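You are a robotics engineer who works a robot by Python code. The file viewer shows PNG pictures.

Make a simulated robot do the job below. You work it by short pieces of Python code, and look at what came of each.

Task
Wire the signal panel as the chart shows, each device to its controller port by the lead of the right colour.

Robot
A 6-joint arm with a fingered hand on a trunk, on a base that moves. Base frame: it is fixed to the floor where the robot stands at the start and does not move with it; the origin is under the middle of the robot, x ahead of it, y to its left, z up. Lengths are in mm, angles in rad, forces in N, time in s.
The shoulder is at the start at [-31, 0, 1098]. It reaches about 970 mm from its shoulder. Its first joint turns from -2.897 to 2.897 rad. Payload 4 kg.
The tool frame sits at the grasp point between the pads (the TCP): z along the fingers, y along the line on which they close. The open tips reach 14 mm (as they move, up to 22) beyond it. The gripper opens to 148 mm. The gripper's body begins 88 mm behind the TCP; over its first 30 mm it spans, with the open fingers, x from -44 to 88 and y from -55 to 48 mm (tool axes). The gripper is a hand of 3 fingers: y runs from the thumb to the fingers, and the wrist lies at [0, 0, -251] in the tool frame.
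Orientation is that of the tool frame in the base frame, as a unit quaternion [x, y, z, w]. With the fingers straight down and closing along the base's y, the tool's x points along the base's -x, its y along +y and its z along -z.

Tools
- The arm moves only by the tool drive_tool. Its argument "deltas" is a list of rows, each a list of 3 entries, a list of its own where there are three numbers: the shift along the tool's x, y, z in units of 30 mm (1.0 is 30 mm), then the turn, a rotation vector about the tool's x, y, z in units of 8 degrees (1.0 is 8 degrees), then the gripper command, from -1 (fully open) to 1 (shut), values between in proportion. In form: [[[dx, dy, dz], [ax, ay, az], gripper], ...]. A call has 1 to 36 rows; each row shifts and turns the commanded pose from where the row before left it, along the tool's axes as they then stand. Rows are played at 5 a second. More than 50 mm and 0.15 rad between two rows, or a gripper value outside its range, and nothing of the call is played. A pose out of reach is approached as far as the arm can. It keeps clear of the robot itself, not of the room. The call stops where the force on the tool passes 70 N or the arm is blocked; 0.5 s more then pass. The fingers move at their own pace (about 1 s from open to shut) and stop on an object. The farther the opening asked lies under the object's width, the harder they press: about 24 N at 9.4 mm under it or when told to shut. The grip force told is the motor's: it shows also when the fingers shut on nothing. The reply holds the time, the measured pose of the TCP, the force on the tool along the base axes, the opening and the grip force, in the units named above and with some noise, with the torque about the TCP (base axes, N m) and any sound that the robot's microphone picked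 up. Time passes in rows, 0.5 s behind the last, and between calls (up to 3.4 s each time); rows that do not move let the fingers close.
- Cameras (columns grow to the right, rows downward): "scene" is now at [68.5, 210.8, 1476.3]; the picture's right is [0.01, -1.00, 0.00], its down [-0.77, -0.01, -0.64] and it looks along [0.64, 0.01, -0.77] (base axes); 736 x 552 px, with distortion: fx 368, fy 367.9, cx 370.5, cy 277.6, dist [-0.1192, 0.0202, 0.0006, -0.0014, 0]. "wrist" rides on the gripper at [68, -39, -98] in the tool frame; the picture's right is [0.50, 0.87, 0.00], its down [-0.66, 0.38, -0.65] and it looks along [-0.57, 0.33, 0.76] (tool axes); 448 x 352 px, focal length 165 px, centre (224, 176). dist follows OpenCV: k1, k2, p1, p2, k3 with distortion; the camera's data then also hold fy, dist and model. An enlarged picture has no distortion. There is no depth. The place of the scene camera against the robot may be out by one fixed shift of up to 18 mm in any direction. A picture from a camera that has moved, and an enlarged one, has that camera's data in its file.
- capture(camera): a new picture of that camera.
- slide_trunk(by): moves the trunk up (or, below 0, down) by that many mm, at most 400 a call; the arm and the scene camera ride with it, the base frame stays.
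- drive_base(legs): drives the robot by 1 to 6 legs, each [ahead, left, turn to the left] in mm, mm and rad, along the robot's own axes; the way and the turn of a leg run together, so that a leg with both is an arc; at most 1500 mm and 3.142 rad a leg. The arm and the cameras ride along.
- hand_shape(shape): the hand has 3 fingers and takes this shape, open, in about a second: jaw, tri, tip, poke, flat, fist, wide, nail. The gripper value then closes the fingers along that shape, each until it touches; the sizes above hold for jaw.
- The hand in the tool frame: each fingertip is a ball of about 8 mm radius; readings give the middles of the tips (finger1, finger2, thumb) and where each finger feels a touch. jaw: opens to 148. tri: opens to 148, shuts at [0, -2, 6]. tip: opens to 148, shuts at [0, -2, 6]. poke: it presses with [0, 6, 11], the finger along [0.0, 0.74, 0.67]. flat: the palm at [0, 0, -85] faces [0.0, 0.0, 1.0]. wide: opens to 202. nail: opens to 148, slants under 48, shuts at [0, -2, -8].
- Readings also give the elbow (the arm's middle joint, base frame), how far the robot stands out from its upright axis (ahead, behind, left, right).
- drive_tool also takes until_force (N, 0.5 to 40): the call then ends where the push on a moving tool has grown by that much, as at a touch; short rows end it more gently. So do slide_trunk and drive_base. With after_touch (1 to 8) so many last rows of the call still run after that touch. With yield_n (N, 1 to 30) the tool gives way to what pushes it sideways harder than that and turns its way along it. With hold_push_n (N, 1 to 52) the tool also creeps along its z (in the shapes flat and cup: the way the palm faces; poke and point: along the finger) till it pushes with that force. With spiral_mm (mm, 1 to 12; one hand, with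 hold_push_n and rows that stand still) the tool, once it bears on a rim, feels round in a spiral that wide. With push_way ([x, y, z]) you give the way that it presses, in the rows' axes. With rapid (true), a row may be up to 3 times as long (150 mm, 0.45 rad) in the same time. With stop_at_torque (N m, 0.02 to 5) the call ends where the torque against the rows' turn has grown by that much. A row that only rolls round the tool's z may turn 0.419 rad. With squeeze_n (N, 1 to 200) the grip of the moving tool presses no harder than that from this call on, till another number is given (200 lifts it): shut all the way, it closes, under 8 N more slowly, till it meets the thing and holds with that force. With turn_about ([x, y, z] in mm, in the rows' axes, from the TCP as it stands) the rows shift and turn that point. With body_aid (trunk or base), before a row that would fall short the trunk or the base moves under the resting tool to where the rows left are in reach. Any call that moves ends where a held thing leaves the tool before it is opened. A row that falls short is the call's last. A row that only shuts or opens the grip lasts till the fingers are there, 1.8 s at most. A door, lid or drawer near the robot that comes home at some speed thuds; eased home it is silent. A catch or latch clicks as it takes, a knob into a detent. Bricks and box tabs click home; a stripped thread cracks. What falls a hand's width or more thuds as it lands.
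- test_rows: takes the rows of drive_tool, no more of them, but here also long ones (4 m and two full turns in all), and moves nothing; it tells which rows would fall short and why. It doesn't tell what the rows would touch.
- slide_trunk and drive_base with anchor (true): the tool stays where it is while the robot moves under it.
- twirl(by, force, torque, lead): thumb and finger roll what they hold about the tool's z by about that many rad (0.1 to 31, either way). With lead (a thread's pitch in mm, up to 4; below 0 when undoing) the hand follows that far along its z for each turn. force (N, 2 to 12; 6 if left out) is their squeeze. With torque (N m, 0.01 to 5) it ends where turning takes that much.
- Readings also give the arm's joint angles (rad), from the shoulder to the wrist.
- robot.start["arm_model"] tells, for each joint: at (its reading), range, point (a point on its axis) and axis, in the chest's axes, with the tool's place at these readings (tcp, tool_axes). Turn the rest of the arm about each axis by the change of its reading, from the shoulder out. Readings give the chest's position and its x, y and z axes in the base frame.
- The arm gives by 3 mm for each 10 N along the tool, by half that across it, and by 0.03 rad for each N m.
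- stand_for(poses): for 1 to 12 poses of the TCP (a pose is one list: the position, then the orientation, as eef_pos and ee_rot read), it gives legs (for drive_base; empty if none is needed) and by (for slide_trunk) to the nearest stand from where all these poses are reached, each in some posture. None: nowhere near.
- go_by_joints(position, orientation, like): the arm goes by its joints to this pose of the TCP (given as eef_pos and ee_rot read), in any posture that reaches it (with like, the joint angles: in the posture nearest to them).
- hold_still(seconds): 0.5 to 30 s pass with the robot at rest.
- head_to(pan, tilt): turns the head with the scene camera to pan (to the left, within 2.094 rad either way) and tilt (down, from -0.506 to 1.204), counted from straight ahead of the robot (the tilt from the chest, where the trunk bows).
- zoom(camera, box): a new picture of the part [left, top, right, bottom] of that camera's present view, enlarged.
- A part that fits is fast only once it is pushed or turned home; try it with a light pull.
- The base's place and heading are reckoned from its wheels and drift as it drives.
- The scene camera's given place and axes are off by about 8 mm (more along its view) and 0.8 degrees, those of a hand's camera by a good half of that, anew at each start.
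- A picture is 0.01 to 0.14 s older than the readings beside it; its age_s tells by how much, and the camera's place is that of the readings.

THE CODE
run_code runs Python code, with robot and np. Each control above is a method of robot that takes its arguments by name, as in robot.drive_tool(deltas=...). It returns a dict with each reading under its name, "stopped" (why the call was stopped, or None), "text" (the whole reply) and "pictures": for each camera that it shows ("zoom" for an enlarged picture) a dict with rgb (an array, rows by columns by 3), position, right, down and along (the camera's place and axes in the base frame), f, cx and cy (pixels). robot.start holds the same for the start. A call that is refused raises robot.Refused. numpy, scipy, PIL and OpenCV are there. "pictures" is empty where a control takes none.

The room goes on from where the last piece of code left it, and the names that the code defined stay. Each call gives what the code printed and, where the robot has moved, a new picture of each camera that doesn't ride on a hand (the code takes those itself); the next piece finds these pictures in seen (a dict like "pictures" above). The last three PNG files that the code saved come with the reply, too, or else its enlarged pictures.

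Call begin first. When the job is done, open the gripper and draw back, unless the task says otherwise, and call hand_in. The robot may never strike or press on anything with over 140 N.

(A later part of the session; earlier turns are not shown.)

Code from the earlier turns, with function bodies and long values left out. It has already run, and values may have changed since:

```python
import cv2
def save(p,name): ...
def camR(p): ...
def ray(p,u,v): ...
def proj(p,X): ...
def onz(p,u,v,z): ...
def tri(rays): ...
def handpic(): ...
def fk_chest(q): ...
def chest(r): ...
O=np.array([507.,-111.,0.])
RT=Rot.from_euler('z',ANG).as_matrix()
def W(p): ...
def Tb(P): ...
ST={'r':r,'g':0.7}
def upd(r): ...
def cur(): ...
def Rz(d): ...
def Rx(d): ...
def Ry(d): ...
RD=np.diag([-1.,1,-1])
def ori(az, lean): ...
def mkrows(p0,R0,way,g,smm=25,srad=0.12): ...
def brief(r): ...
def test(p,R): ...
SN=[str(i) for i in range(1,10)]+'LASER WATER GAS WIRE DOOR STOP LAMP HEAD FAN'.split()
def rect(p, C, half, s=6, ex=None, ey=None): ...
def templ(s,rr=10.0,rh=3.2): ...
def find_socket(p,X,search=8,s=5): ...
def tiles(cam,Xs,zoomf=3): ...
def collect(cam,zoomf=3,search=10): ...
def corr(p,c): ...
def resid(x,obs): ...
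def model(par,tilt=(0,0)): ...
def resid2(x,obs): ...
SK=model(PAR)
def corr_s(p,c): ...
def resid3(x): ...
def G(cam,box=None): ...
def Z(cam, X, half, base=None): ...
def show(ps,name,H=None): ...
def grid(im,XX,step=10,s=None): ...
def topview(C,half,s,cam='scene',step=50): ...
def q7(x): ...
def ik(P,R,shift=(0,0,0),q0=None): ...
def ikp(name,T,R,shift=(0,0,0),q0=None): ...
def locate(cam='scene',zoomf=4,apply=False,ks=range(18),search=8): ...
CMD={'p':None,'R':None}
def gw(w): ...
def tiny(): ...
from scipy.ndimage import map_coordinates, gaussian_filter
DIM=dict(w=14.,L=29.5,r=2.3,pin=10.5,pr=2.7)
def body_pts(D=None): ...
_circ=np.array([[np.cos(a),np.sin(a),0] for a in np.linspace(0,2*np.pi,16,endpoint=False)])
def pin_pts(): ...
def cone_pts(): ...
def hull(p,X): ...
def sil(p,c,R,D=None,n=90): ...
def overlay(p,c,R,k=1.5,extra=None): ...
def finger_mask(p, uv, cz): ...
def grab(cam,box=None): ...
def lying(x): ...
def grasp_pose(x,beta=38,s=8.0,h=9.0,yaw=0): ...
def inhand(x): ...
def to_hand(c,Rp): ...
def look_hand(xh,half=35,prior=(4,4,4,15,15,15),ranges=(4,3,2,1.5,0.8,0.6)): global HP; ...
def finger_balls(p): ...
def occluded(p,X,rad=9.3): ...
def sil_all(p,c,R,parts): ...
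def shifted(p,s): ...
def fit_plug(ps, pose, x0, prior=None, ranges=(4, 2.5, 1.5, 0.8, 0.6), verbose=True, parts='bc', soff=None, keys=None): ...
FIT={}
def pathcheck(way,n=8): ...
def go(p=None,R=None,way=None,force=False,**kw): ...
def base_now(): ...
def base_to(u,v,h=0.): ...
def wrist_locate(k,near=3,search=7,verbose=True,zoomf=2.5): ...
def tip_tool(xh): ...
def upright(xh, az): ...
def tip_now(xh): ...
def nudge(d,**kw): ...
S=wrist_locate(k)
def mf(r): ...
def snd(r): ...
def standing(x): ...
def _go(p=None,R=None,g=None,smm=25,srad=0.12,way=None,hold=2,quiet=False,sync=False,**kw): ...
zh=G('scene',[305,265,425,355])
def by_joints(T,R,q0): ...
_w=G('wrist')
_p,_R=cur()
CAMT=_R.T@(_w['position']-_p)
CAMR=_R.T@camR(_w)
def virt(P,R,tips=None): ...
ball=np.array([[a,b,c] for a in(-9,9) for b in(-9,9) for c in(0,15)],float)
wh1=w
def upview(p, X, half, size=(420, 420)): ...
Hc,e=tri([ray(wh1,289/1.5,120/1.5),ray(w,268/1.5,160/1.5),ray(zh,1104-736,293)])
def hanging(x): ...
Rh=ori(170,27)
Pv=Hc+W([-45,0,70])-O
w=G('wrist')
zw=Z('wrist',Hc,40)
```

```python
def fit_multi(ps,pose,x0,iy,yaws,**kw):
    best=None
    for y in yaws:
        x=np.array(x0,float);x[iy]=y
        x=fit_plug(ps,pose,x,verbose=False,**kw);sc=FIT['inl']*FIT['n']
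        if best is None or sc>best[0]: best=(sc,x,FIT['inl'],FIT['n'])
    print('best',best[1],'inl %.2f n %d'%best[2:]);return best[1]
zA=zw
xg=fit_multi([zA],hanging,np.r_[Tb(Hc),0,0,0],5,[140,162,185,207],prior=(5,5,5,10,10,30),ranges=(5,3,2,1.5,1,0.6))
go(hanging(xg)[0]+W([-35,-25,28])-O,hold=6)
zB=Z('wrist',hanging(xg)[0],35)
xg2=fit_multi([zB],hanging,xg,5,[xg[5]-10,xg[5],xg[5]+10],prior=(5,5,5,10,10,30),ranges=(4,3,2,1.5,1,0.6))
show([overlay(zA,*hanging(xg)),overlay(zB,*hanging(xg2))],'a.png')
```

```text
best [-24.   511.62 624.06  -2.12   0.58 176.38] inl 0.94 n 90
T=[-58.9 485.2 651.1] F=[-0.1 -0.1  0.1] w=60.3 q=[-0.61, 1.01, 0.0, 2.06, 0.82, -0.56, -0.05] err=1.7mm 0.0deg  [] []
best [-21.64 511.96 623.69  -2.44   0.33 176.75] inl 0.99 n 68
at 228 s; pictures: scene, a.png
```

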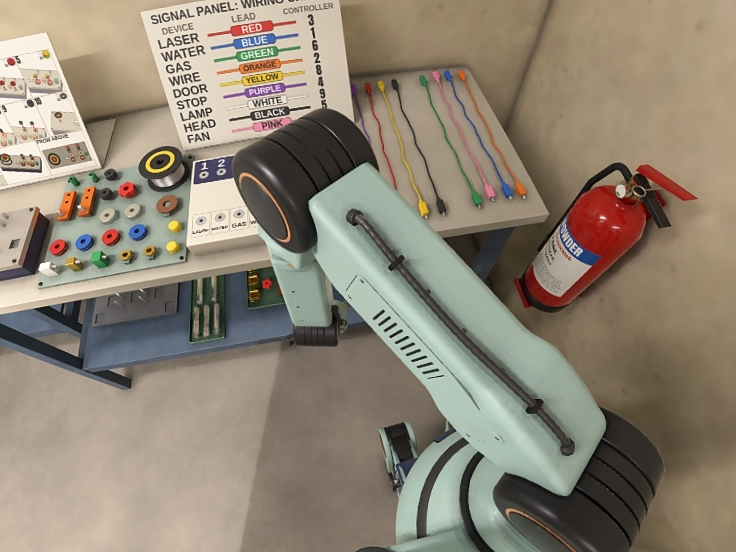

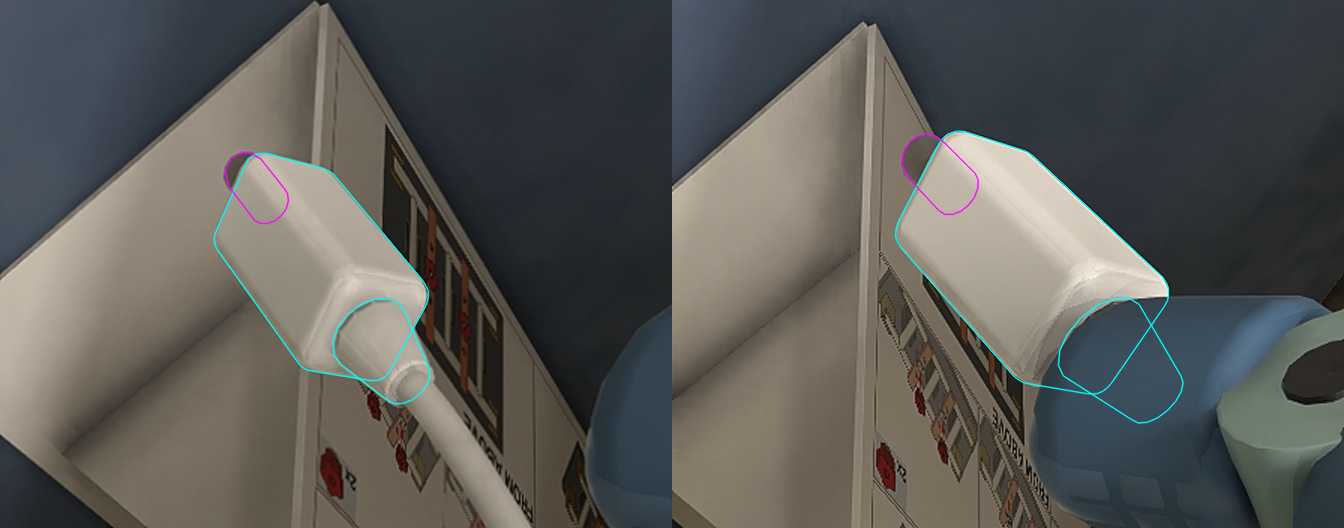

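```python
XH2=np.array([0,2.7,12,25,0,0.])
def hand_for(c,Rp,xh):
    R=Rp@(Rx(xh[3])@Ry(xh[4])@Rz(xh[5])).T
    return c-R@np.array(xh[:3]),R
Pq,Rq=hand_for(*hanging(xg2),XH2)
th=-Rq[:,1].copy();th[2]=0;th/=np.linalg.norm(th)
go(Pq+th*30+[0,0,10],Rq,g=gw(50),smm=10,hold=3)
go(Pq,Rq,smm=6,hold=5)
x1,z1=look_hand(to_hand(*hanging(xg2)),ranges=(3,2,1.5,1,0.6))
c,Rp=inhand(x1);Pq2,_=hand_for(c,Rp,XH2);print('corr',RT.T@(Pq2-cur()[0]))
o1=overlay(z1,*inhand(x1))
show([o1],'a.png')
```

```text
T=[-58.2 512.9 643. ] F=[ 0.3  0.5 -0.1] w=49.4 q=[-0.65, 1.03, 0.0, 1.99, 0.91, -0.51, -0.23] err=1.4mm 0.3deg  [] []
T=[-29.  512.6 634.2] F=[ 0.3 -0.1 -0.1] w=49.4 q=[-0.6, 1.06, 0.0, 1.9, 0.94, -0.47, -0.32] err=0.8mm 0.4deg  [] []
fit [-1.49  4.78 13.53 25.19  0.21  0.35] pts [94] inl 0.93 med 0.04
corr [ 2.47 -1.65 -0.42]
at 231 s; pictures: scene, a.png
```

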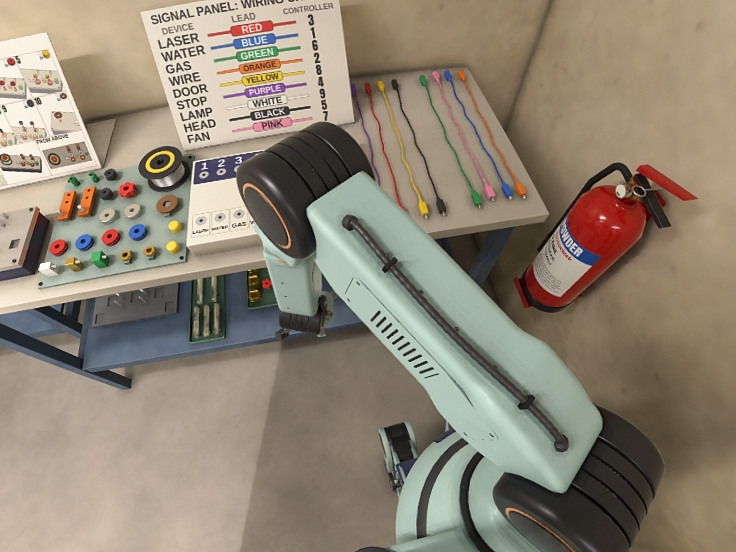

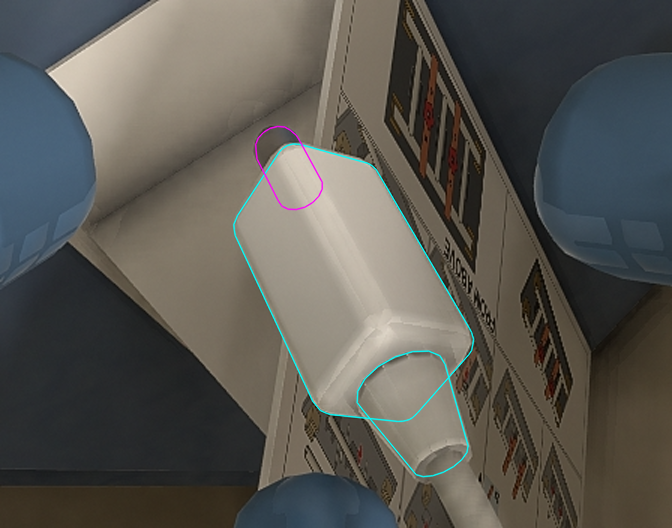

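```python
nudge(Pq2-cur()[0],g=gw(28),hold=5)
x1,z1=look_hand(XH2,ranges=(3,2,1.5,1,0.6));o1=overlay(z1,*inhand(x1))
r=go(g=1.0,hold=6,squeeze_n=10);print(r['fingertips'],r.get('touch'))
r=go(g=1.0,hold=3,squeeze_n=20);print(r['fingertips'],r.get('touch'))
x2,z2=look_hand(x1,prior=(1,2,2,8,4,4),ranges=(3,2,1.5,1,0.6));o2=overlay(z2,*inhand(x2))
show([o1,o2],'a.png')
```

```text
T=[-26.2 510.2 632.7] F=[-0.1  0.   0.2] w=26.8 q=[-0.59, 1.06, 0.0, 1.9, 0.94, -0.46, -0.32] err=1.1mm 0.4deg  [] []
fit [ 0.13  4.2  13.18 26.71  2.51 -1.07] pts [77] inl 0.82 med 0.11
T=[-26.2 510.2 632.6] F=[-0.  -0.   0.1] w=9.3 q=[-0.59, 1.06, 0.0, 1.9, 0.94, -0.46, -0.32] err=1.1mm 0.4deg  [] []
[[11.9, 6.3, 5.2], [-11.7, 6.0, 6.0], [-0.4, -8.9, 5.3]] [[7.1, 6.4, 5.0], [-7.0, 6.8, 5.5], [0.3, -2.6, 7.1]]
T=[-26.2 510.2 632.7] F=[-0.  -0.1  0. ] w=10.5 q=[-0.59, 1.06, 0.0, 1.9, 0.94, -0.46, -0.32] err=1.1mm 0.4deg  [] []
[[12.0, 5.8, 5.4], [-10.5, 6.0, 5.1], [-0.4, -7.3, 4.5]] [[6.7, 6.6, 4.5], [-6.7, 6.1, 5.2], [0.5, -3.1, 6.7]]
fit [-0.71  3.69  9.1  29.12  8.12 -8.1 ] pts [33] inl 0.97 med 0.04
at 236 s; pictures: scene, a.png
```

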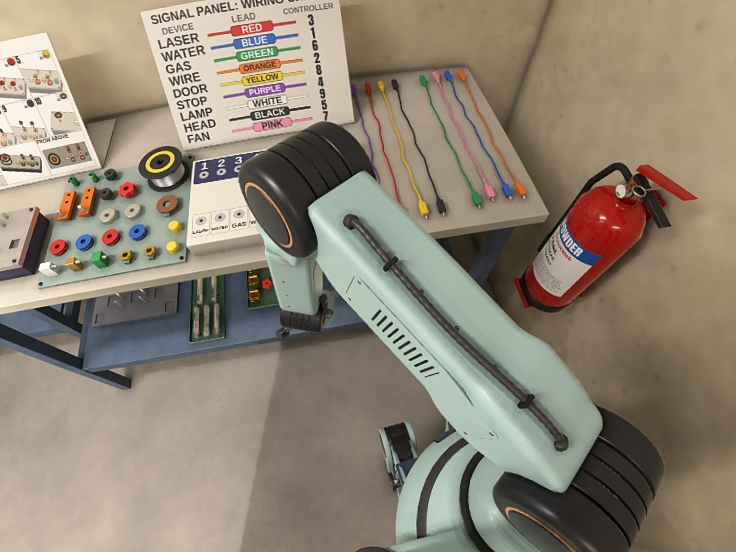

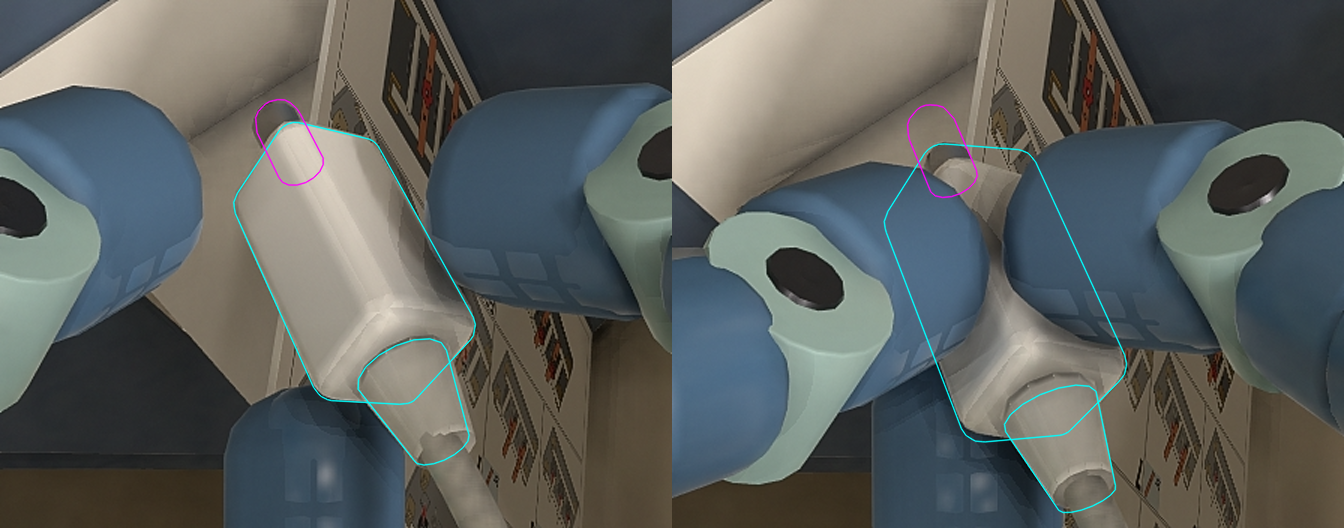

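```python
OCC={'r':8.3}
_occ=occluded
def occluded(p,X,rad=None): return _occ(p,X,OCC['r'] if rad is None else rad)
def held_fit(z,x0,pitches=(-14,-7,0,7),verbose=True):
    res=[]
    for dp in pitches:
      for dz in (-2,1):
        x=np.array(x0,float);x[0]=0;x[4:]=0;x[3]+=dp
        # keep the rear end where it was
        x[:3]+=(tip_tool(x)[1]-tip_tool(np.r_[x0[:4],0,0])[1])*10+tip_tool(x)[1]*dz
        x=fit_plug([z],inhand,x,prior=(0.15,4,4,20,0.6,0.6),ranges=(2,1.5,1,0.6),parts='bcp',verbose=False)
        res.append((FIT['inl']*FIT['n'],FIT['n'],x))
    res.sort(key=lambda a:-a[0])
    if verbose:
        for a in res[:3]: print(round(a[0]),a[1],a[2],'tip',tip_tool(a[2])[0])
    return res[0][2]
HP=cur();z2=Z('wrist',inhand(XH2)[0],26)
xh=held_fit(z2,[0,4,11,25,0,0])
show([overlay(z2,*inhand(xh),k=2)],'a.png')
```

```text
37 50 [-0.12  3.8   7.51 17.84 -1.72 -0.25] tip [-0.86 -3.68 30.78]
31 37 [ 0.05  5.78  9.63  9.78  0.57 -0.14] tip [ 0.3   1.63 33.72]
30 38 [-0.03  6.03  7.74 24.86 -0.72  0.05] tip [-0.34 -4.25 29.92]
at 236 s; pictures: a.png
```

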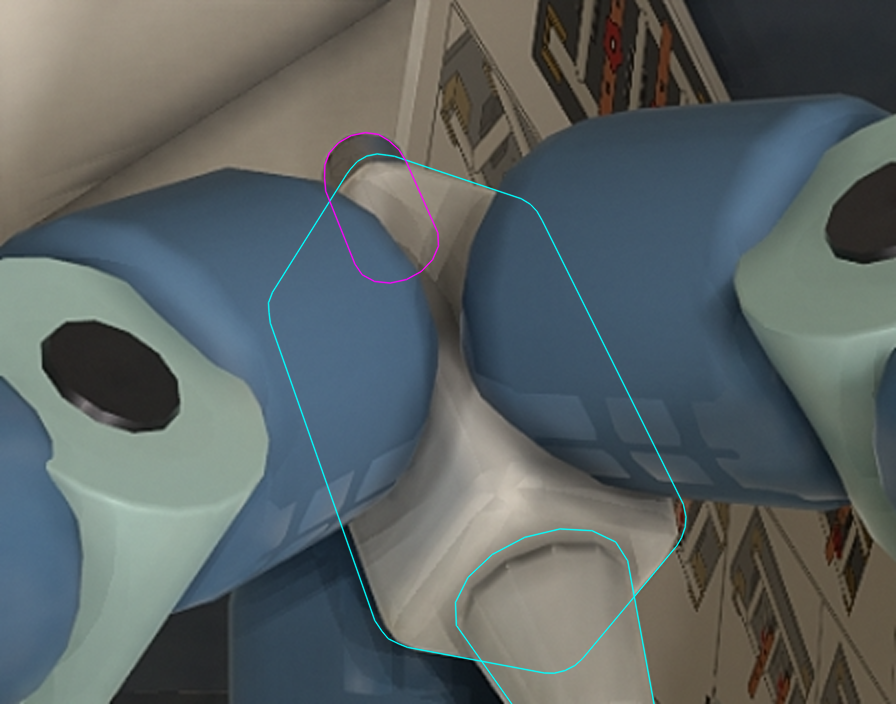

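```python
k=SN.index('9')
go(W([-75,505,720]),ori(170,22),smm=12)
r=go(W([-75,470,1010]),ori(160,20),smm=12)
w1=G('wrist')
Ri=upright(xh,160)
r=go(SK[k]+[0,0,60]-Ri@tip_tool(xh)[0],Ri,smm=10,hold=4);print(r['fingertips'],r.get('touch'))
w2=G('wrist')
show([w1,w2],'a.png',528)
```

```text
T=[-75.7 504.7 719. ] F=[-0.3  0.2  0. ] w=9.9 q=[-0.66, 0.8, 0.0, 2.13, 1.11, -0.42, -0.31] err=1.3mm 0.3deg  [] []
T=[ -76.2  467.9 1009. ] F=[ 0.1 -0.4 -0.5] w=9.5 q=[-0.66, 0.07, 0.0, 2.15, 2.52, -0.69, -1.67] err=2.7mm 0.3deg  [] []
Traceback (most recent call last):
  File "code49", line 7, in <module>
    r=go(SK[k]+[0,0,60]-Ri@tip_tool(xh)[0],Ri,smm=10,hold=4);print(r['fingertips'],r.get('touch'))
  File "code33", line 19, in go
    if mg<0.03 and not force: raise RuntimeError(f'path check failed, margin {mg:.2f} q={x}')
                              ^^^^^^^^^^^^^^^^^^^^^^^^^^^^^^^^^^^^^^^^^^^^^^^^^^^^^^^^^^^^^^^
RuntimeError: path check failed, margin -0.03 q=[-0.25  0.6   1.26  2.9  -0.86 -2.41]
at 244 s; pictures: scene
```

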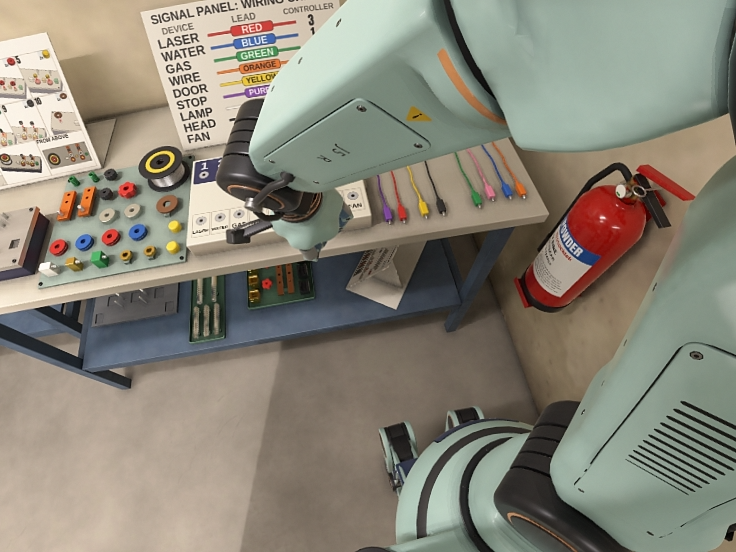

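```python
for az in (145,130,115,100):
    Ri=upright(xh,az);P=SK[k]-Ri@tip_tool(xh)[0]
    print(az,pathcheck([(P+[0,0,60],Ri),(P-[0,0,12],Ri)]))
show([w1],'a.png',528)
```

```text
145 (0.043513565595433956, array([-0.28,  0.64,  1.19,  2.82, -0.96, -2.09]))
130 (0.08391116154468792, array([-0.3 ,  0.7 ,  1.09,  2.78, -1.08, -1.82]))
115 (0.09536123415360187, array([-0.31,  0.77,  0.95,  2.77, -1.23, -1.58]))
100 (0.0864444619131044, array([-0.31,  0.87,  0.76,  2.78, -1.39, -1.36]))
at 244 s; pictures: a.png
```

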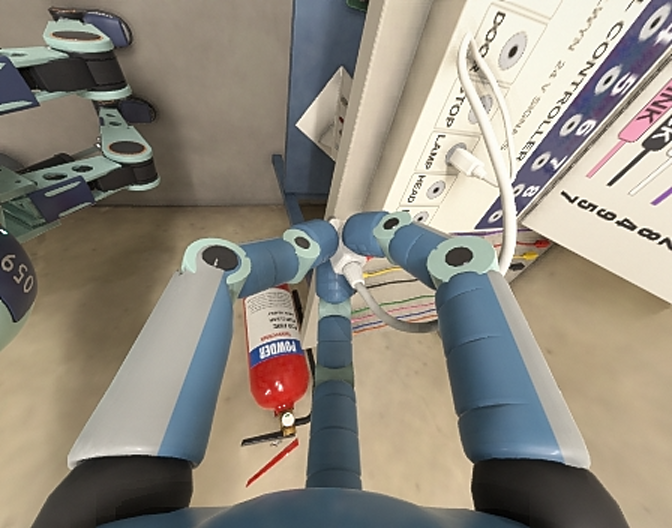

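```python
Ri=upright(xh,130)
r=go(SK[k]+[0,0,60]-Ri@tip_tool(xh)[0],Ri,smm=10,hold=4);print(r['fingertips'],r.get('touch'))
S=wrist_locate(k)
go(S+[0,0,20]-Ri@tip_tool(xh)[0],Ri,smm=8,hold=4)
S=wrist_locate(k)
HP=cur();zw=Z('wrist',inhand(xh)[0]+[0,0,-8],32)
xh=held_fit(zw,xh,pitches=(-7,0,7))
show([G('wrist'),overlay(zw,*inhand(xh),extra=S)],'a.png',528)
```

```text
T=[199.4 399.2 992.9] F=[ 0.   0.1 -0.2] w=8.9 q=[-0.29, 0.68, 0.0, 1.12, 2.78, -1.06, -1.81] err=3.4mm 0.6deg  [] []
[[11.3, 4.7, 4.6], [-10.9, 5.3, 5.8], [0.4, -5.5, 3.8]] [[6.5, 4.8, 5.2], [-6.9, 4.8, 5.0], [-0.3, -1.5, 5.1]]
sockets ['7', '8', '9', 'FAN', 'HEAD'] shift [-0.76 -1.11 -1.41] yaw -1.7 mrad rms 0.10
T=[199.9 399.8 951.5] F=[-0.1 -0.2 -0.2] w=8.9 q=[-0.29, 0.72, 0.0, 1.16, 2.77, -0.98, -1.78] err=1.4mm 0.6deg  [] []
sockets ['7', '8'] shift [-0.44 -2.33 -1.04] yaw -0.6 mrad rms 0.04
35 48 [-0.03  2.98  8.94 27.2  -0.38  0.14] tip [-0.19 -8.19 30.69]
33 40 [ 0.04  6.33  6.07 14.01  0.9   0.03] tip [ 0.42  0.41 29.79]
33 41 [ 0.03  6.35  6.12 14.    1.05  0.02] tip [ 0.48  0.44 29.84]
at 253 s; pictures: scene, a.png
```

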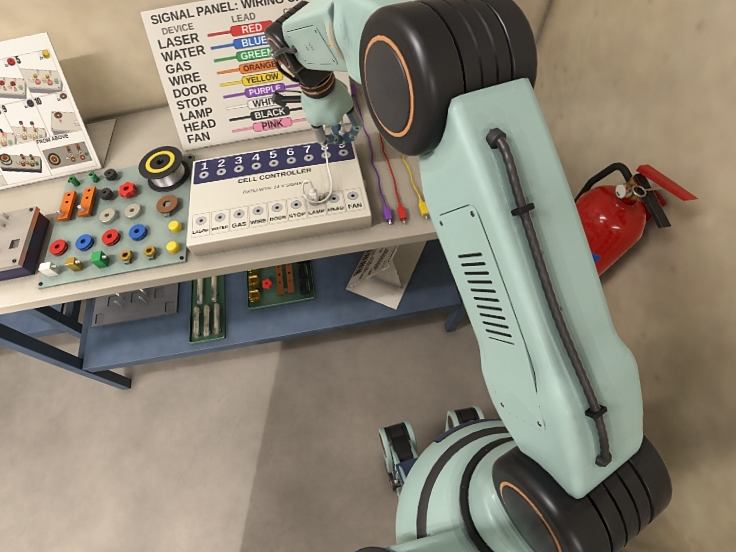

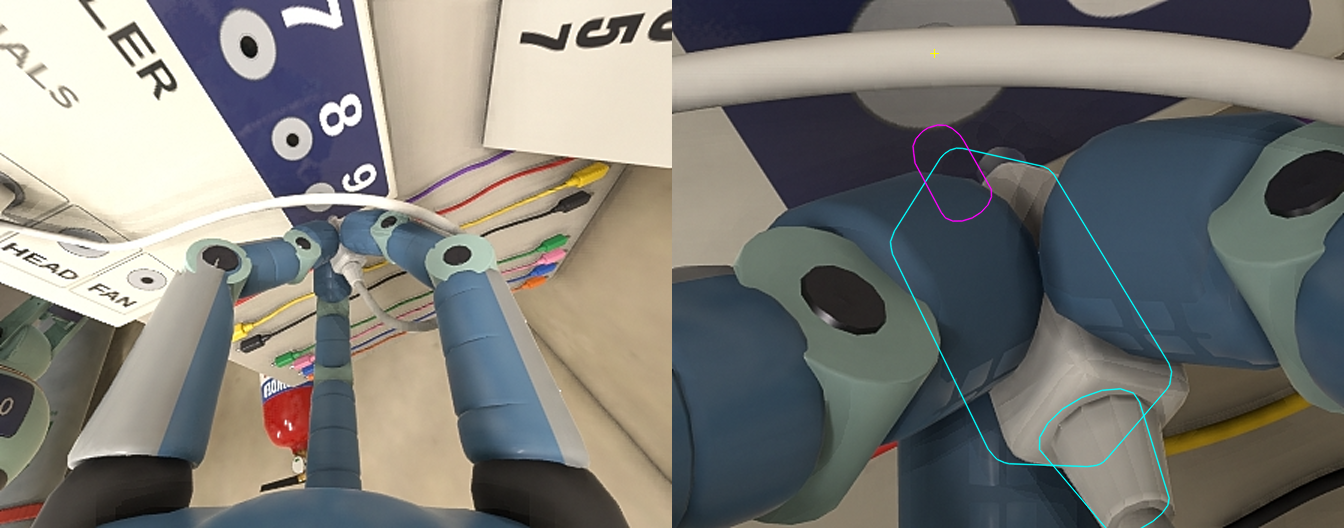

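```python
def from_keys(z,tip,cone,k=1.5):
    p,R=z['tcp'],z['Rt'];out=[]
    for x0 in (1,0,-1,-2):
        P=[]
        for uv in (tip,cone):
            o,d=ray(z,uv[0]/k,uv[1]/k);o=R.T@(o-p);d=R.T@d;P.append(o+d*(x0-o[0])/d[0])
        d=P[0]-P[1];L=np.linalg.norm(d);d/=L
        x=np.r_[P[0]-d*(DIM['L']/2+DIM['pin']-DIM['pr']),np.degrees(np.arctan2(-d[1],d[2])),0,0];print(x0,'len %.1f'%L,x,'tip',tip_tool(x)[0]);out.append(x)
    return out
xs_=from_keys(zw,(331,172),(468,517))
x=fit_plug([zw],inhand,xs_[2],prior=(1,2,2,5,1,1),ranges=(1,0.8,0.6),parts='bcp');print(tip_tool(x)[0])
zs=Z('scene',S+[0,0,30],70)
show([overlay(zw,*inhand(x),extra=S),zs],'a.png',528)
```

```text
1 len 44.5 [ 1.    6.46  7.86 17.98  0.    0.  ] tip [ 1.   -1.09 31.11]
0 len 45.2 [ 0.    7.01  9.78 17.98  0.    0.  ] tip [ 0.   -0.54 33.04]
-1 len 45.9 [-1.    7.55 11.71 17.98  0.    0.  ] tip [-1.    0.   34.97]
-2 len 46.6 [-2.    8.1  13.64 17.98  0.    0.  ] tip [-2.    0.55 36.89]
fit [-0.46  7.25 11.   17.55 -0.33 -0.39] pts [44] inl 0.82 med 0.08
[-0.59 -0.13 34.31]
at 253 s; pictures: a.png
```

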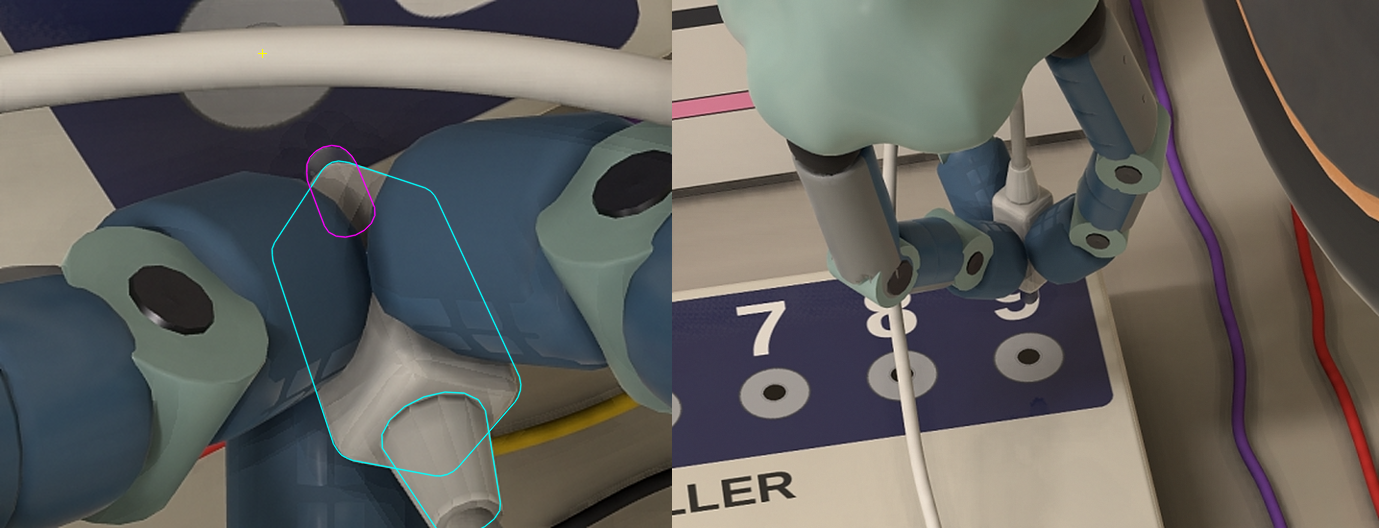

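```python
xh=x
def center(S,h,tol=0.6,n=3):
    for i in range(n):
        d=S+[0,0,h]-tip_now(xh)
        if i and np.linalg.norm(d[:2])<tol: break
        nudge(d*(1 if i==0 else 0.8),smm=5,hold=3,quiet=True)
    print('tip-S',RT.T@(tip_now(xh)-S))
Ri=upright(xh,130)
go(S+[0,0,12]-Ri@tip_tool(xh)[0],Ri,smm=6,hold=3)
S=wrist_locate(k)
center(S,4)
r=nudge([0,0,-10],smm=1.2,until_force=3,hold=0);print('tip-S',RT.T@(tip_now(xh)-S),r['fingertips'],r.get('touch'))
HP=cur();zs=Z('scene',S+[0,0,15],45);zw=Z('wrist',S+[0,0,10],30)
show([zs,overlay(zw,*inhand(xh),extra=S)],'a.png',528)
```

```text
T=[198.1 401.2 947.8] F=[-0.3 -0.  -0.1] w=8.9 q=[-0.29, 0.74, 0.0, 1.14, 2.76, -1.01, -1.78] err=2.6mm 0.7deg  [] []
sockets ['7', '8'] shift [-1.2  -2.17 -0.66] yaw -1.1 mrad rms 0.03
tip-S [0.15 0.16 2.07]
T=[197.3 401.7 930.2] F=[ 0.4 -0.8  0.6] w=8.9 q=[-0.3, 0.76, 0.0, 1.16, 2.75, -0.98, -1.76] err=5.0mm 0.7deg stopped in row 9: the force on the tool changed by as much as was asked; the commanded pose now lies on the ro [] []
tip-S [-0.65 -1.38 -4.23] [[11.3, 4.7, 4.6], [-10.9, 5.3, 5.8], [0.4, -5.5, 3.8]] [[6.7, 5.3, 5.0], [-7.9, 4.3, 4.7], [-0.1, -1.2, 5.4]]
at 257 s; pictures: scene, a.png
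```

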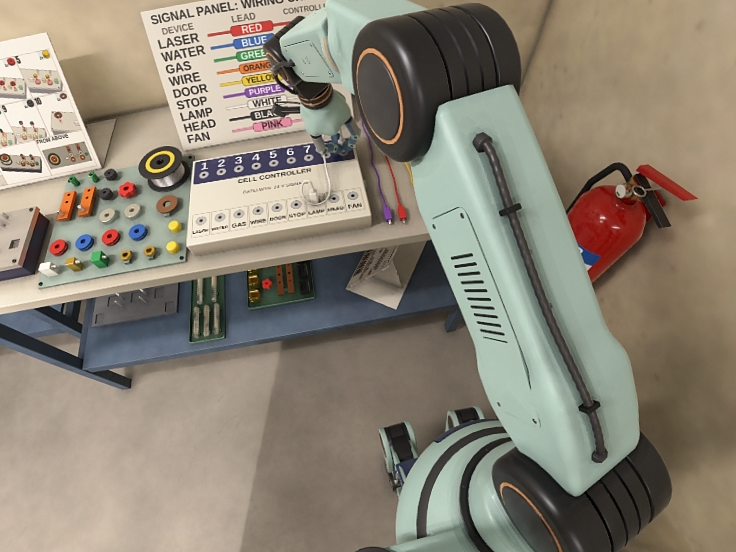

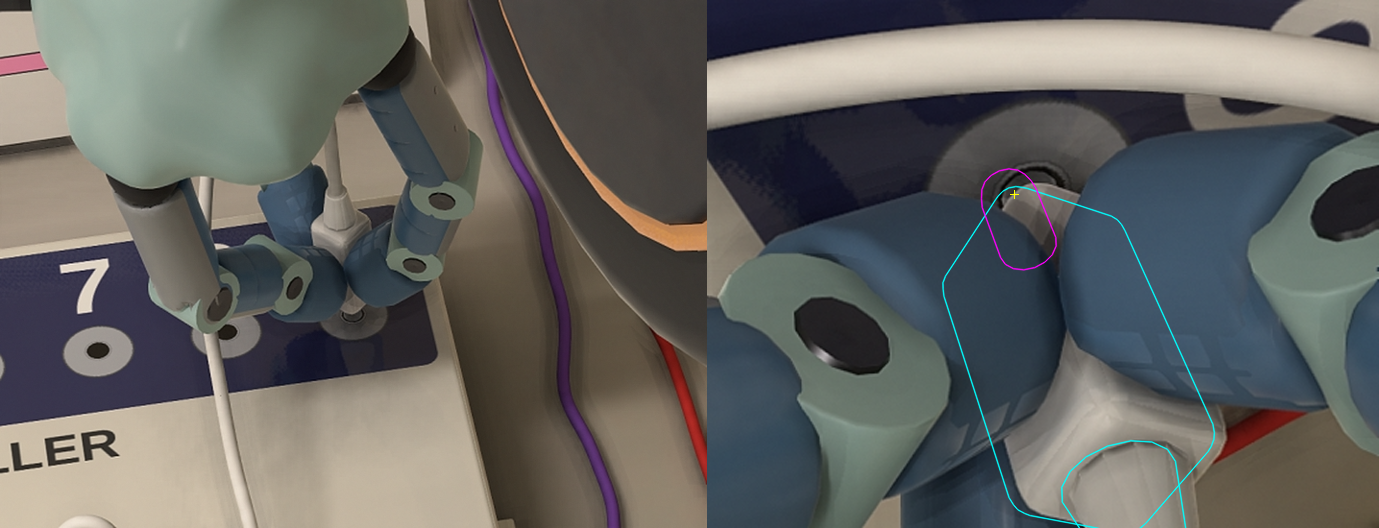

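```python
def push(S,xh,fmax=16,step=1.5,n=14,zmin=-17):
    for i in range(n):
        F=mf(ST['r']);lat=RT@np.r_[np.clip(F[:2]*0.12,-0.5,0.5),0] if i else np.zeros(3)
        r=nudge(lat+[0,0,-step],hold=3,quiet=True)
        F=mf(r);t=RT.T@(tip_now(xh)-S);print(i,'tip',t.round(1),'F',F.round(1),r['grip_width'],r['fingertips'][2],snd(r))
        if F[2]>fmax or np.linalg.norm(F[:2])>9 or t[2]<zmin: break
    return r
r=push(S,xh)
HP=cur();zs=Z('scene',S+[0,0,15],45);zw=Z('wrist',S+[0,0,10],30)
show([zs,overlay(zw,*inhand(xh),extra=S)],'a.png',528)
```

```text
0 tip [-0.7 -1.2 -4.5] F [-0.2 -1.   2.2] 8.9 [0.4, -5.5, 3.8] []
1 tip [-0.6 -0.8 -5.7] F [-0.  -0.7  4.6] 9.0 [0.4, -5.5, 3.8] []
2 tip [-0.1 -0.3 -6.7] F [-0.3 -0.2  5.6] 9.0 [0.4, -5.5, 3.8] []
3 tip [-0.2 -0.1 -7.2] F [ 0.3 -0.8  7.1] 9.0 [0.4, -5.5, 3.8] []
4 tip [ 0.4 -0.  -8.5] F [-0.4 -0.7  9. ] 9.3 [0.4, -5.5, 3.8] []
5 tip [-0.6 -0.8 -8.7] F [-0.1  0.3 11.1] 9.4 [0.5, -5.5, 3.2] []
6 tip [-0.3 -0.8 -9.1] F [-1.5 -0.4 11.5] 9.4 [0.5, -5.5, 3.2] []
T=[196.8 403.2 922.2] F=[-0.4 -1.1  9.6] w=9.4 q=[-0.3, 0.77, 0.0, 1.15, 2.75, -0.97, -1.76] err=4.4mm 0.2deg  ['heard: snap'] []
7 tip [ -1.2   0.1 -12.2] F [-0.4 -1.1  9.6] 9.4 [0.5, -5.5, 3.2] ['heard: snap']
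8 tip [ -0.1  -0.1 -11.4] F [ 0.3  0.2 10.7] 9.4 [0.2, -5.2, 3.1] []
9 tip [ -0.1   0.1 -11.8] F [-0.9 -1.  13.4] 9.4 [0.2, -5.2, 3.1] []
10 tip [ -0.8  -0.  -12.7] F [-0.3  0.1 14.6] 9.5 [0.2, -5.2, 3.1] []
11 tip [  0.   -0.8 -13.6] F [-1.  -0.9 16.4] 9.5 [0.0, -4.8, 2.2] []
at 268 s; pictures: scene, a.png
```

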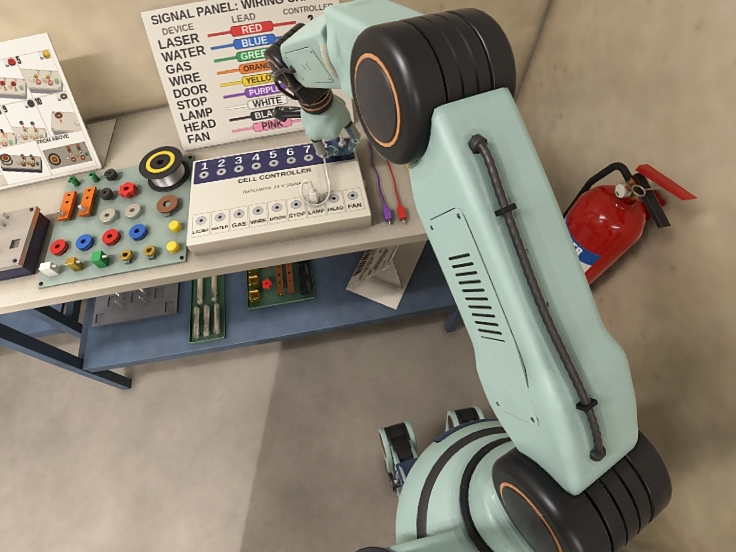

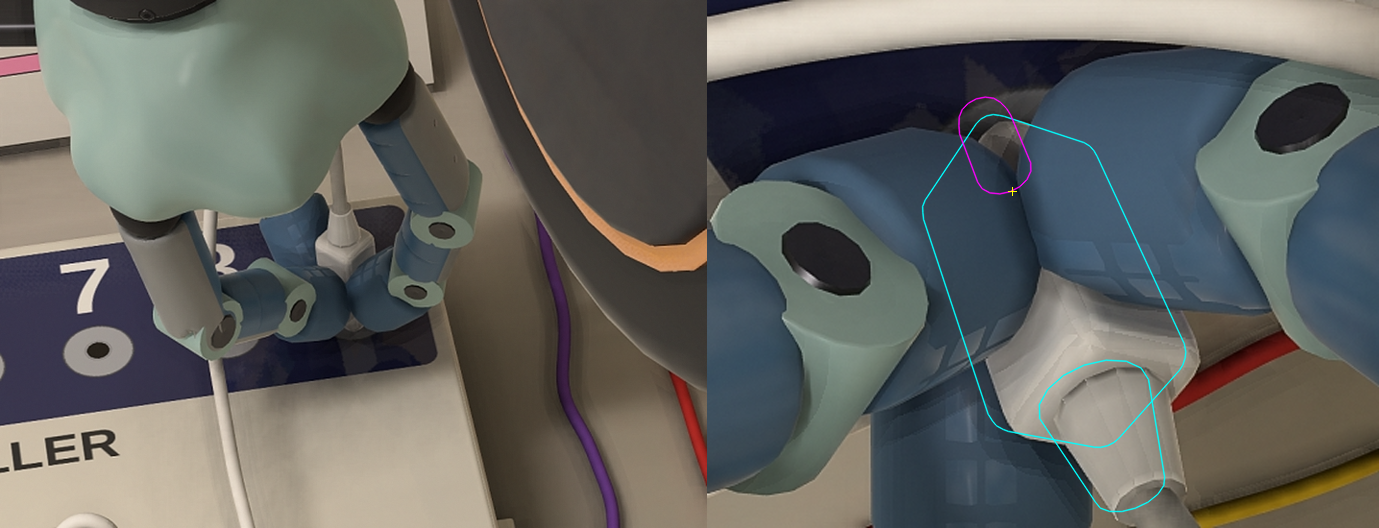

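```python
def release(w=22,up=70):
    F=mf(ST['r'])
    nudge([0,0,max(0,F[2])*0.3],hold=3,quiet=True)
    R=CMD['R']
    r=nudge([0,0,2.5],g=gw(w),hold=4,quiet=True);print('opened',mf(r).round(1),r['grip_width'],r.get('touch'))
    r=nudge(-R[:,2]*22+[0,0,4],smm=4,hold=0,until_force=4)
    if not r['stopped']: r=nudge(-R[:,2]*up*0.5+[0,0,up*0.5],smm=8,hold=0,until_force=4)
    return r
r=release()
if not r['stopped']:
    go(W([130,380,1130]),smm=15)
    upd(robot.hold_still(seconds=1))
    zs=Z('scene',W([140,450,920]),150)
    show([zs,G('wrist')],'a.png',528)
```

```text
opened [ 0.2 -0.2  2. ] 21.9 [None, None, [-3.1, -19.8, 15.5]]
T=[192.3 407.2 944.6] F=[-1.3  0.4  0.5] w=21.5 q=[-0.3, 0.74, 0.0, 1.15, 2.76, -1.01, -1.77] err=1.3mm 0.4deg  [] []
T=[ 186.8  414.3 1014. ] F=[ 0.  -0.3  0.1] w=22.0 q=[-0.33, 0.66, 0.0, 1.1, 2.78, -1.14, -1.8] err=2.0mm 0.5deg  [] []
T=[ 131.9  380.3 1129.7] F=[-0.1  0.2  0. ] w=22.0 q=[-0.31, 0.4, 0.0, 1.22, 2.8, -1.27, -1.87] err=1.9mm 0.5deg  [] []
at 278 s; pictures: scene, a.png
```

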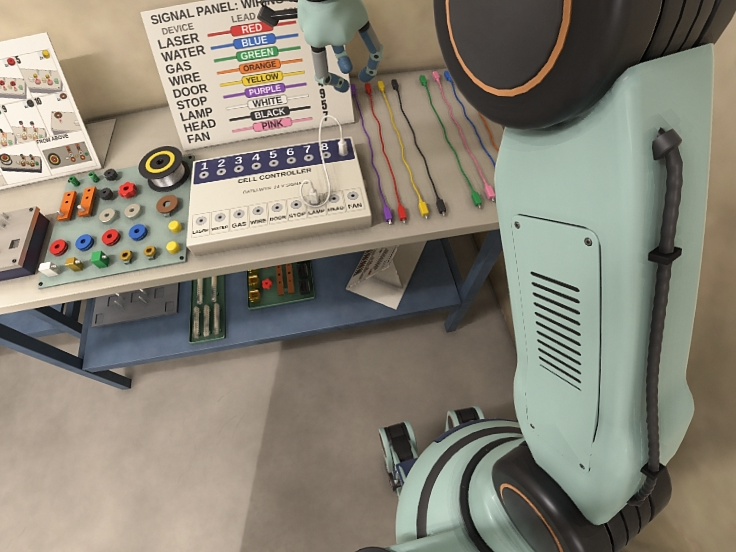

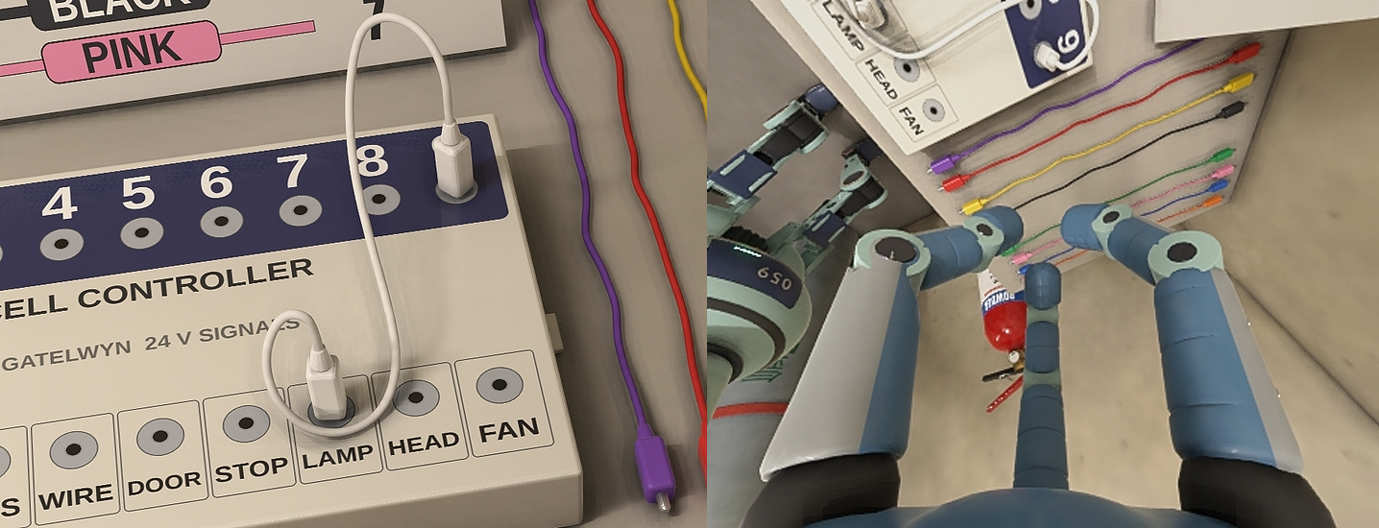

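```python
go(W([20,350,1180]),ori(140,20))
by_joints([20,300,1200],ori(180,10),[-0.1,0.0,1.7,0,1.1,0.2])
b,_=base_now();c0=Tb(ST['r']['chest position'])
r=upd(robot.slide_trunk(by=-200));CMD['p']=None
print(brief(r),Tb(r['chest position'])-c0,r['chest axes'],r['trunk travel left (down, up)'],r['stands out'])
for bu,dv in [(-440,240),(-440,120),(-500,200),(-400,300)]:
    sh=(bu-b[0],(515-dv)-b[1],0);print(bu,dv)
    for az in (135,160,180,200):
        ikp(f' hang {az}',[-28,515,635],ori(az,25),sh,[-0.6,0.6,2,-1.3,0.5,2.2])
r=upd(robot.slide_trunk(by=200));CMD['p']=None;print(brief(r),r['trunk travel left (down, up)'])
tiny()
```

```text
T=[  21.3  351.4 1180.8] F=[-0.7 -0.4 -0.4] w=22.0 q=[-0.34, 0.02, 0.0, 1.64, 2.76, -1.18, -2.0] err=2.1mm 0.4deg  [] []
joints [-0.063, 0.005, 0.0, 1.564, -0.023, 1.243, 0.072] [  19.31  300.4  1200.3 ] None trunk [-250.0, 67.0]
t=287.3 T=[  20.3   299.56 1001.1 ] F=[0.06 0.19 0.3 ] w=21.7 gf=0.0 q=[-0.07, -0.1, 0.0, 1.58, -0.03, 1.25, 0.08] stop=None [  10.59    0.03 -200.4 ] [[0.9262, 0.2943, -0.2355], [-0.3028, 0.953, 0.0], [0.2244, 0.0713, 0.9719]] [-50.0, 267.0] [490.0, 314.0, 345.0, 260.0]
-440 240
 hang 135 [-0.72  0.56  1.91 -0.99  0.73  2.33] err 0 margin 0.66
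 hang 160 [-0.69  0.49  2.06 -1.31  0.54  2.21] err 0 margin 0.50
 hang 180 [-0.63  0.45  2.16 -1.64  0.38  2.18] err 0 margin 0.41
 hang 200 [-0.55  0.42  2.2  -2.12  0.23  2.25] err 0 margin 0.36
-440 120
 hang 135 [-0.5   0.43  2.15 -1.23  0.57  2.4 ] err 0 margin 0.42
 hang 160 [-0.44  0.38  2.28 -1.71  0.4   2.42] err 0 margin 0.29
 hang 180 [-0.35  0.35  2.34 -2.27  0.29  2.58] err 0 margin 0.22
 hang 200 [-0.25  0.34  2.36 -3.1   0.22  2.98] err 0 margin -0.24
-500 200
 hang 135 [-0.58  0.57  1.82 -0.96  0.7   2.16] err 0 margin 0.75
 hang 160 [-0.54  0.51  1.97 -1.26  0.47  2.02] err 0 margin 0.59
 hang 180 [-0.48  0.47  2.05 -1.55  0.29  1.94] err 0 margin 0.51
 hang 200 [-0.4   0.44  2.09 -2.01  0.11  2.01] err 0 margin 0.48
-400 300
 hang 135 [-0.87  0.61  1.85 -0.92  0.81  2.39] err 0 margin 0.61
 hang 160 [-0.85  0.53  2.02 -1.22  0.62  2.26] err 0 margin 0.55
 hang 180 [-0.81  0.48  2.12 -1.51  0.47  2.19] err 0 margin 0.44
 hang 200 [-0.73  0.45  2.19 -1.88  0.31  2.17] err 0 margin 0.37
t=290.3 T=[  18.19  298.86 1199.  ] F=[0.3  0.64 0.3 ] w=21.7 gf=0.0 q=[-0.07, 0.01, 0.0, 1.56, -0.02, 1.25, 0.07] stop=None [-250.0, 67.0]
at 290 s; pictures: scene, a.png
```

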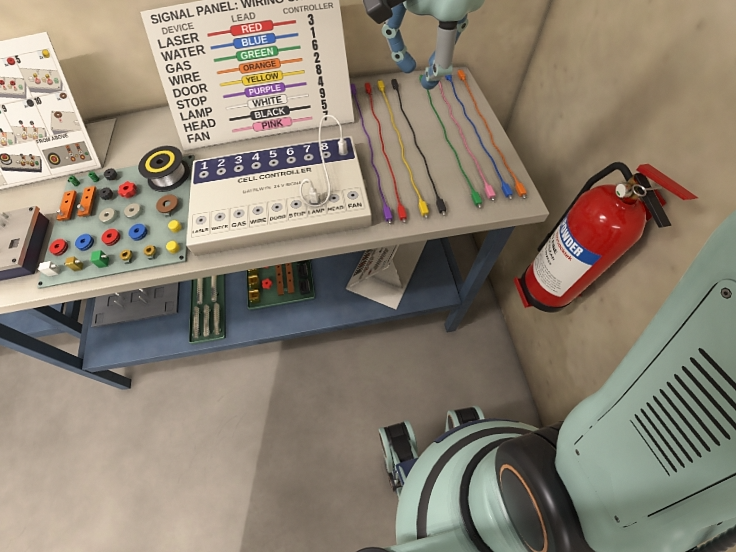

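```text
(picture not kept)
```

```python
def chrom(rgb):
    a=gaussian_filter(np.asarray(rgb,float),(0.7,0.7,0))+8
    return np.stack([np.log(a[...,0]/a[...,1]),np.log(a[...,2]/a[...,1]),np.log(a.mean(-1))],-1)
def model_mask(p,c,R,parts='bc'):
    h,w_=np.asarray(p['rgb']).shape[:2];m=np.zeros((h,w_),np.uint8)
    for k_,P in (('b',BODY),('c',CONE)):
        if k_ in parts:
            uv=proj(p,c+P@R.T);hl=cv2.convexHull(uv.astype(np.float32))[:,0]
            cv2.fillConvexPoly(m,np.int32((hl-0.5)*64),255,cv2.LINE_AA,6)
    return m
BODY=body_pts()[::2];BODY=body_pts();CONE=cone_pts()
COL={}
def learn(name,z,c,R):
    m=cv2.erode(model_mask(z,c,R,'b'),np.ones((9,9),np.uint8))>250
    A=chrom(z['rgb'])[m];COL[name]=np.median(A,0);print('colour',name,COL[name],A.std(0))
def pregrasp(name,u,v,az=180,beta=42,w=25,yaw=0):
    x=np.array([u,v,az,0.]);Pg,Rg=grasp_pose(x,beta,yaw=yaw)
    go(Pg-60*Rg[:,2]+[0,0,60],Rg,g=gw(60))
    go(Pg-32*Rg[:,2],smm=12,hold=4)
    z=Z('wrist',lying(x)[0],35)
    x=fit_plug([z],lying,x,prior=(5,5,10,2),ranges=(5,3,2,1.5,1,0.6))
    learn(name,z,*lying(x))
    return x,z
go(W([-20,200,1150]),ori(180,0))
base_to(-275,290)
xw,z=pregrasp('pink',67,103)
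show([G('wrist'),overlay(z,*lying(xw))],'a.png',528)
```

```text
T=[ -17.9  200.9 1149.8] F=[-0.1 -0.2  0.1] w=21.7 q=[0.19, 0.05, 0.0, 1.64, 0.04, 1.3, -0.2] err=2.3mm 0.4deg  [] []
base (array([-274.45,  285.76]), 0.0010000000000000009) None
T=[119.5 105.5 981.4] F=[ 0.3 -0.4 -0.1] w=59.5 q=[0.3, 0.78, 0.0, 1.18, -0.2, 1.84, -0.29] err=2.9mm 0.1deg  [] []
T=[ 97.6 103.3 901. ] F=[-0.2 -0.2 -0.3] w=59.5 q=[0.31, 0.85, 0.0, 1.3, -0.19, 1.65, -0.26] err=0.9mm 0.3deg  [] []
fit [ 60.2  100.7  178.95  -0.57] pts [98] inl 0.91 med 0.12
colour pink [0.54 0.14 4.89] [0.04 0.01 0.15]
at 298 s; pictures: scene, a.png
```

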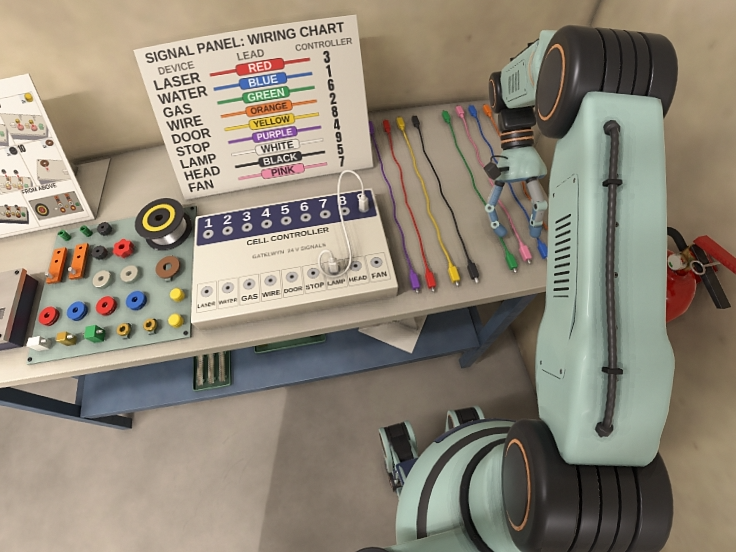

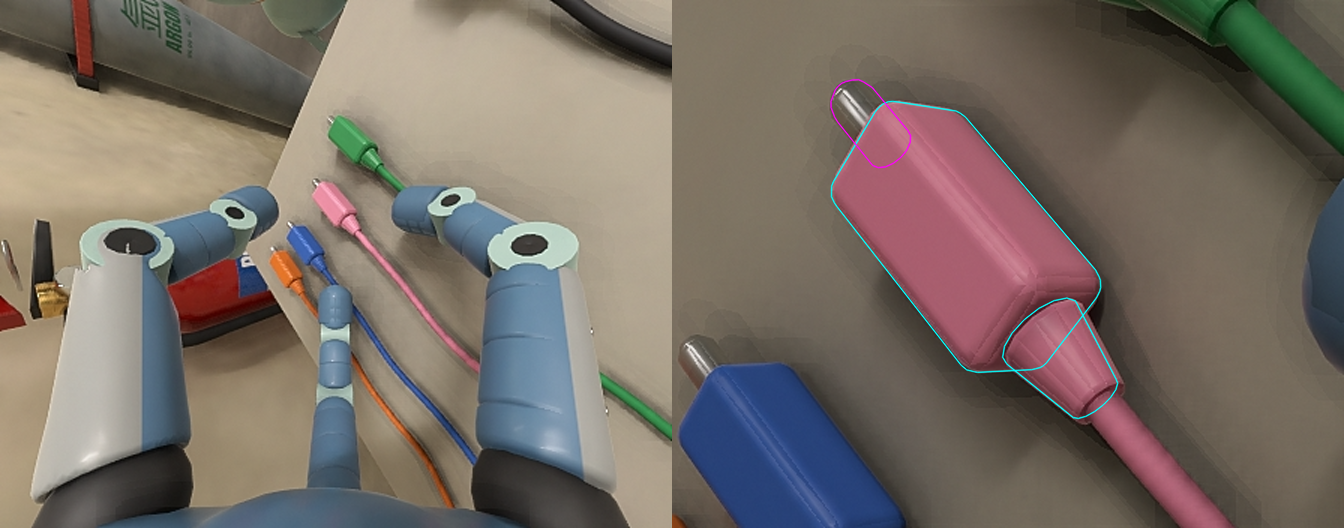

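```python
DIM.update(cl=10.0,c0=4.9,c1=2.9)
def cone_pts(): return np.vstack([_circ*DIM['c0']+[0,0,-DIM['L']/2],_circ*DIM['c1']+[0,0,-DIM['L']/2-DIM['cl']]])
D0=dict(DIM)
for w_ in (13.2,13.45,13.7,13.95):
    for r_ in (1.9,2.3,2.7):
        DIM.update(w=w_,r=r_);x=fit_plug([z],lying,xw,ranges=(1,0.6,0.5),parts='b',verbose=False)
        c,Rp=lying(x);Lp,nr=sil_all(z,c,Rp,'b')
        ch=chrom(z['rgb']);pm=(ch[...,0]>0.33)&(ch[...,1]>-0.02)
        m=model_mask(z,c,Rp,'b')>127;mc=cv2.dilate(model_mask(z,c,Rp,'c'),np.ones((13,13),np.uint8))>0
        near=cv2.dilate(m.astype(np.uint8),np.ones((15,15),np.uint8))>0
        print(w_,r_,x,'miss',int((m&~pm&~mc).sum()),int((~m&pm&~mc&near).sum()))
DIM.update(D0)
```

```text
13.2 1.9 [ 61.29 101.6  179.35   1.14] miss 768 0
13.2 2.3 [ 62.52 102.57 179.37   3.  ] miss 1267 0
13.2 2.7 [ 63.77 103.55 179.51   4.88] miss 1775 0
13.45 1.9 [ 59.93 100.59 179.08  -0.81] miss 322 12
13.45 2.3 [ 61.28 101.61 179.26   1.18] miss 789 0
13.45 2.7 [ 62.63 102.63 179.32   3.15] miss 1291 0
13.7 1.9 [ 58.36  99.47 179.1   -2.93] miss 47 190
13.7 2.3 [ 59.93 100.59 179.04  -0.78] miss 337 10
13.7 2.7 [ 61.42 101.7  179.1    1.37] miss 851 0
13.95 1.9 [ 56.33  98.18 179.33  -5.41] miss 5 618
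13.95 2.3 [ 58.24  99.45 179.14  -2.98] miss 51 189
13.95 2.7 [ 59.75 100.57 179.09  -0.81] miss 392 22
at 298 s; pictures: none, as the robot has not moved
```

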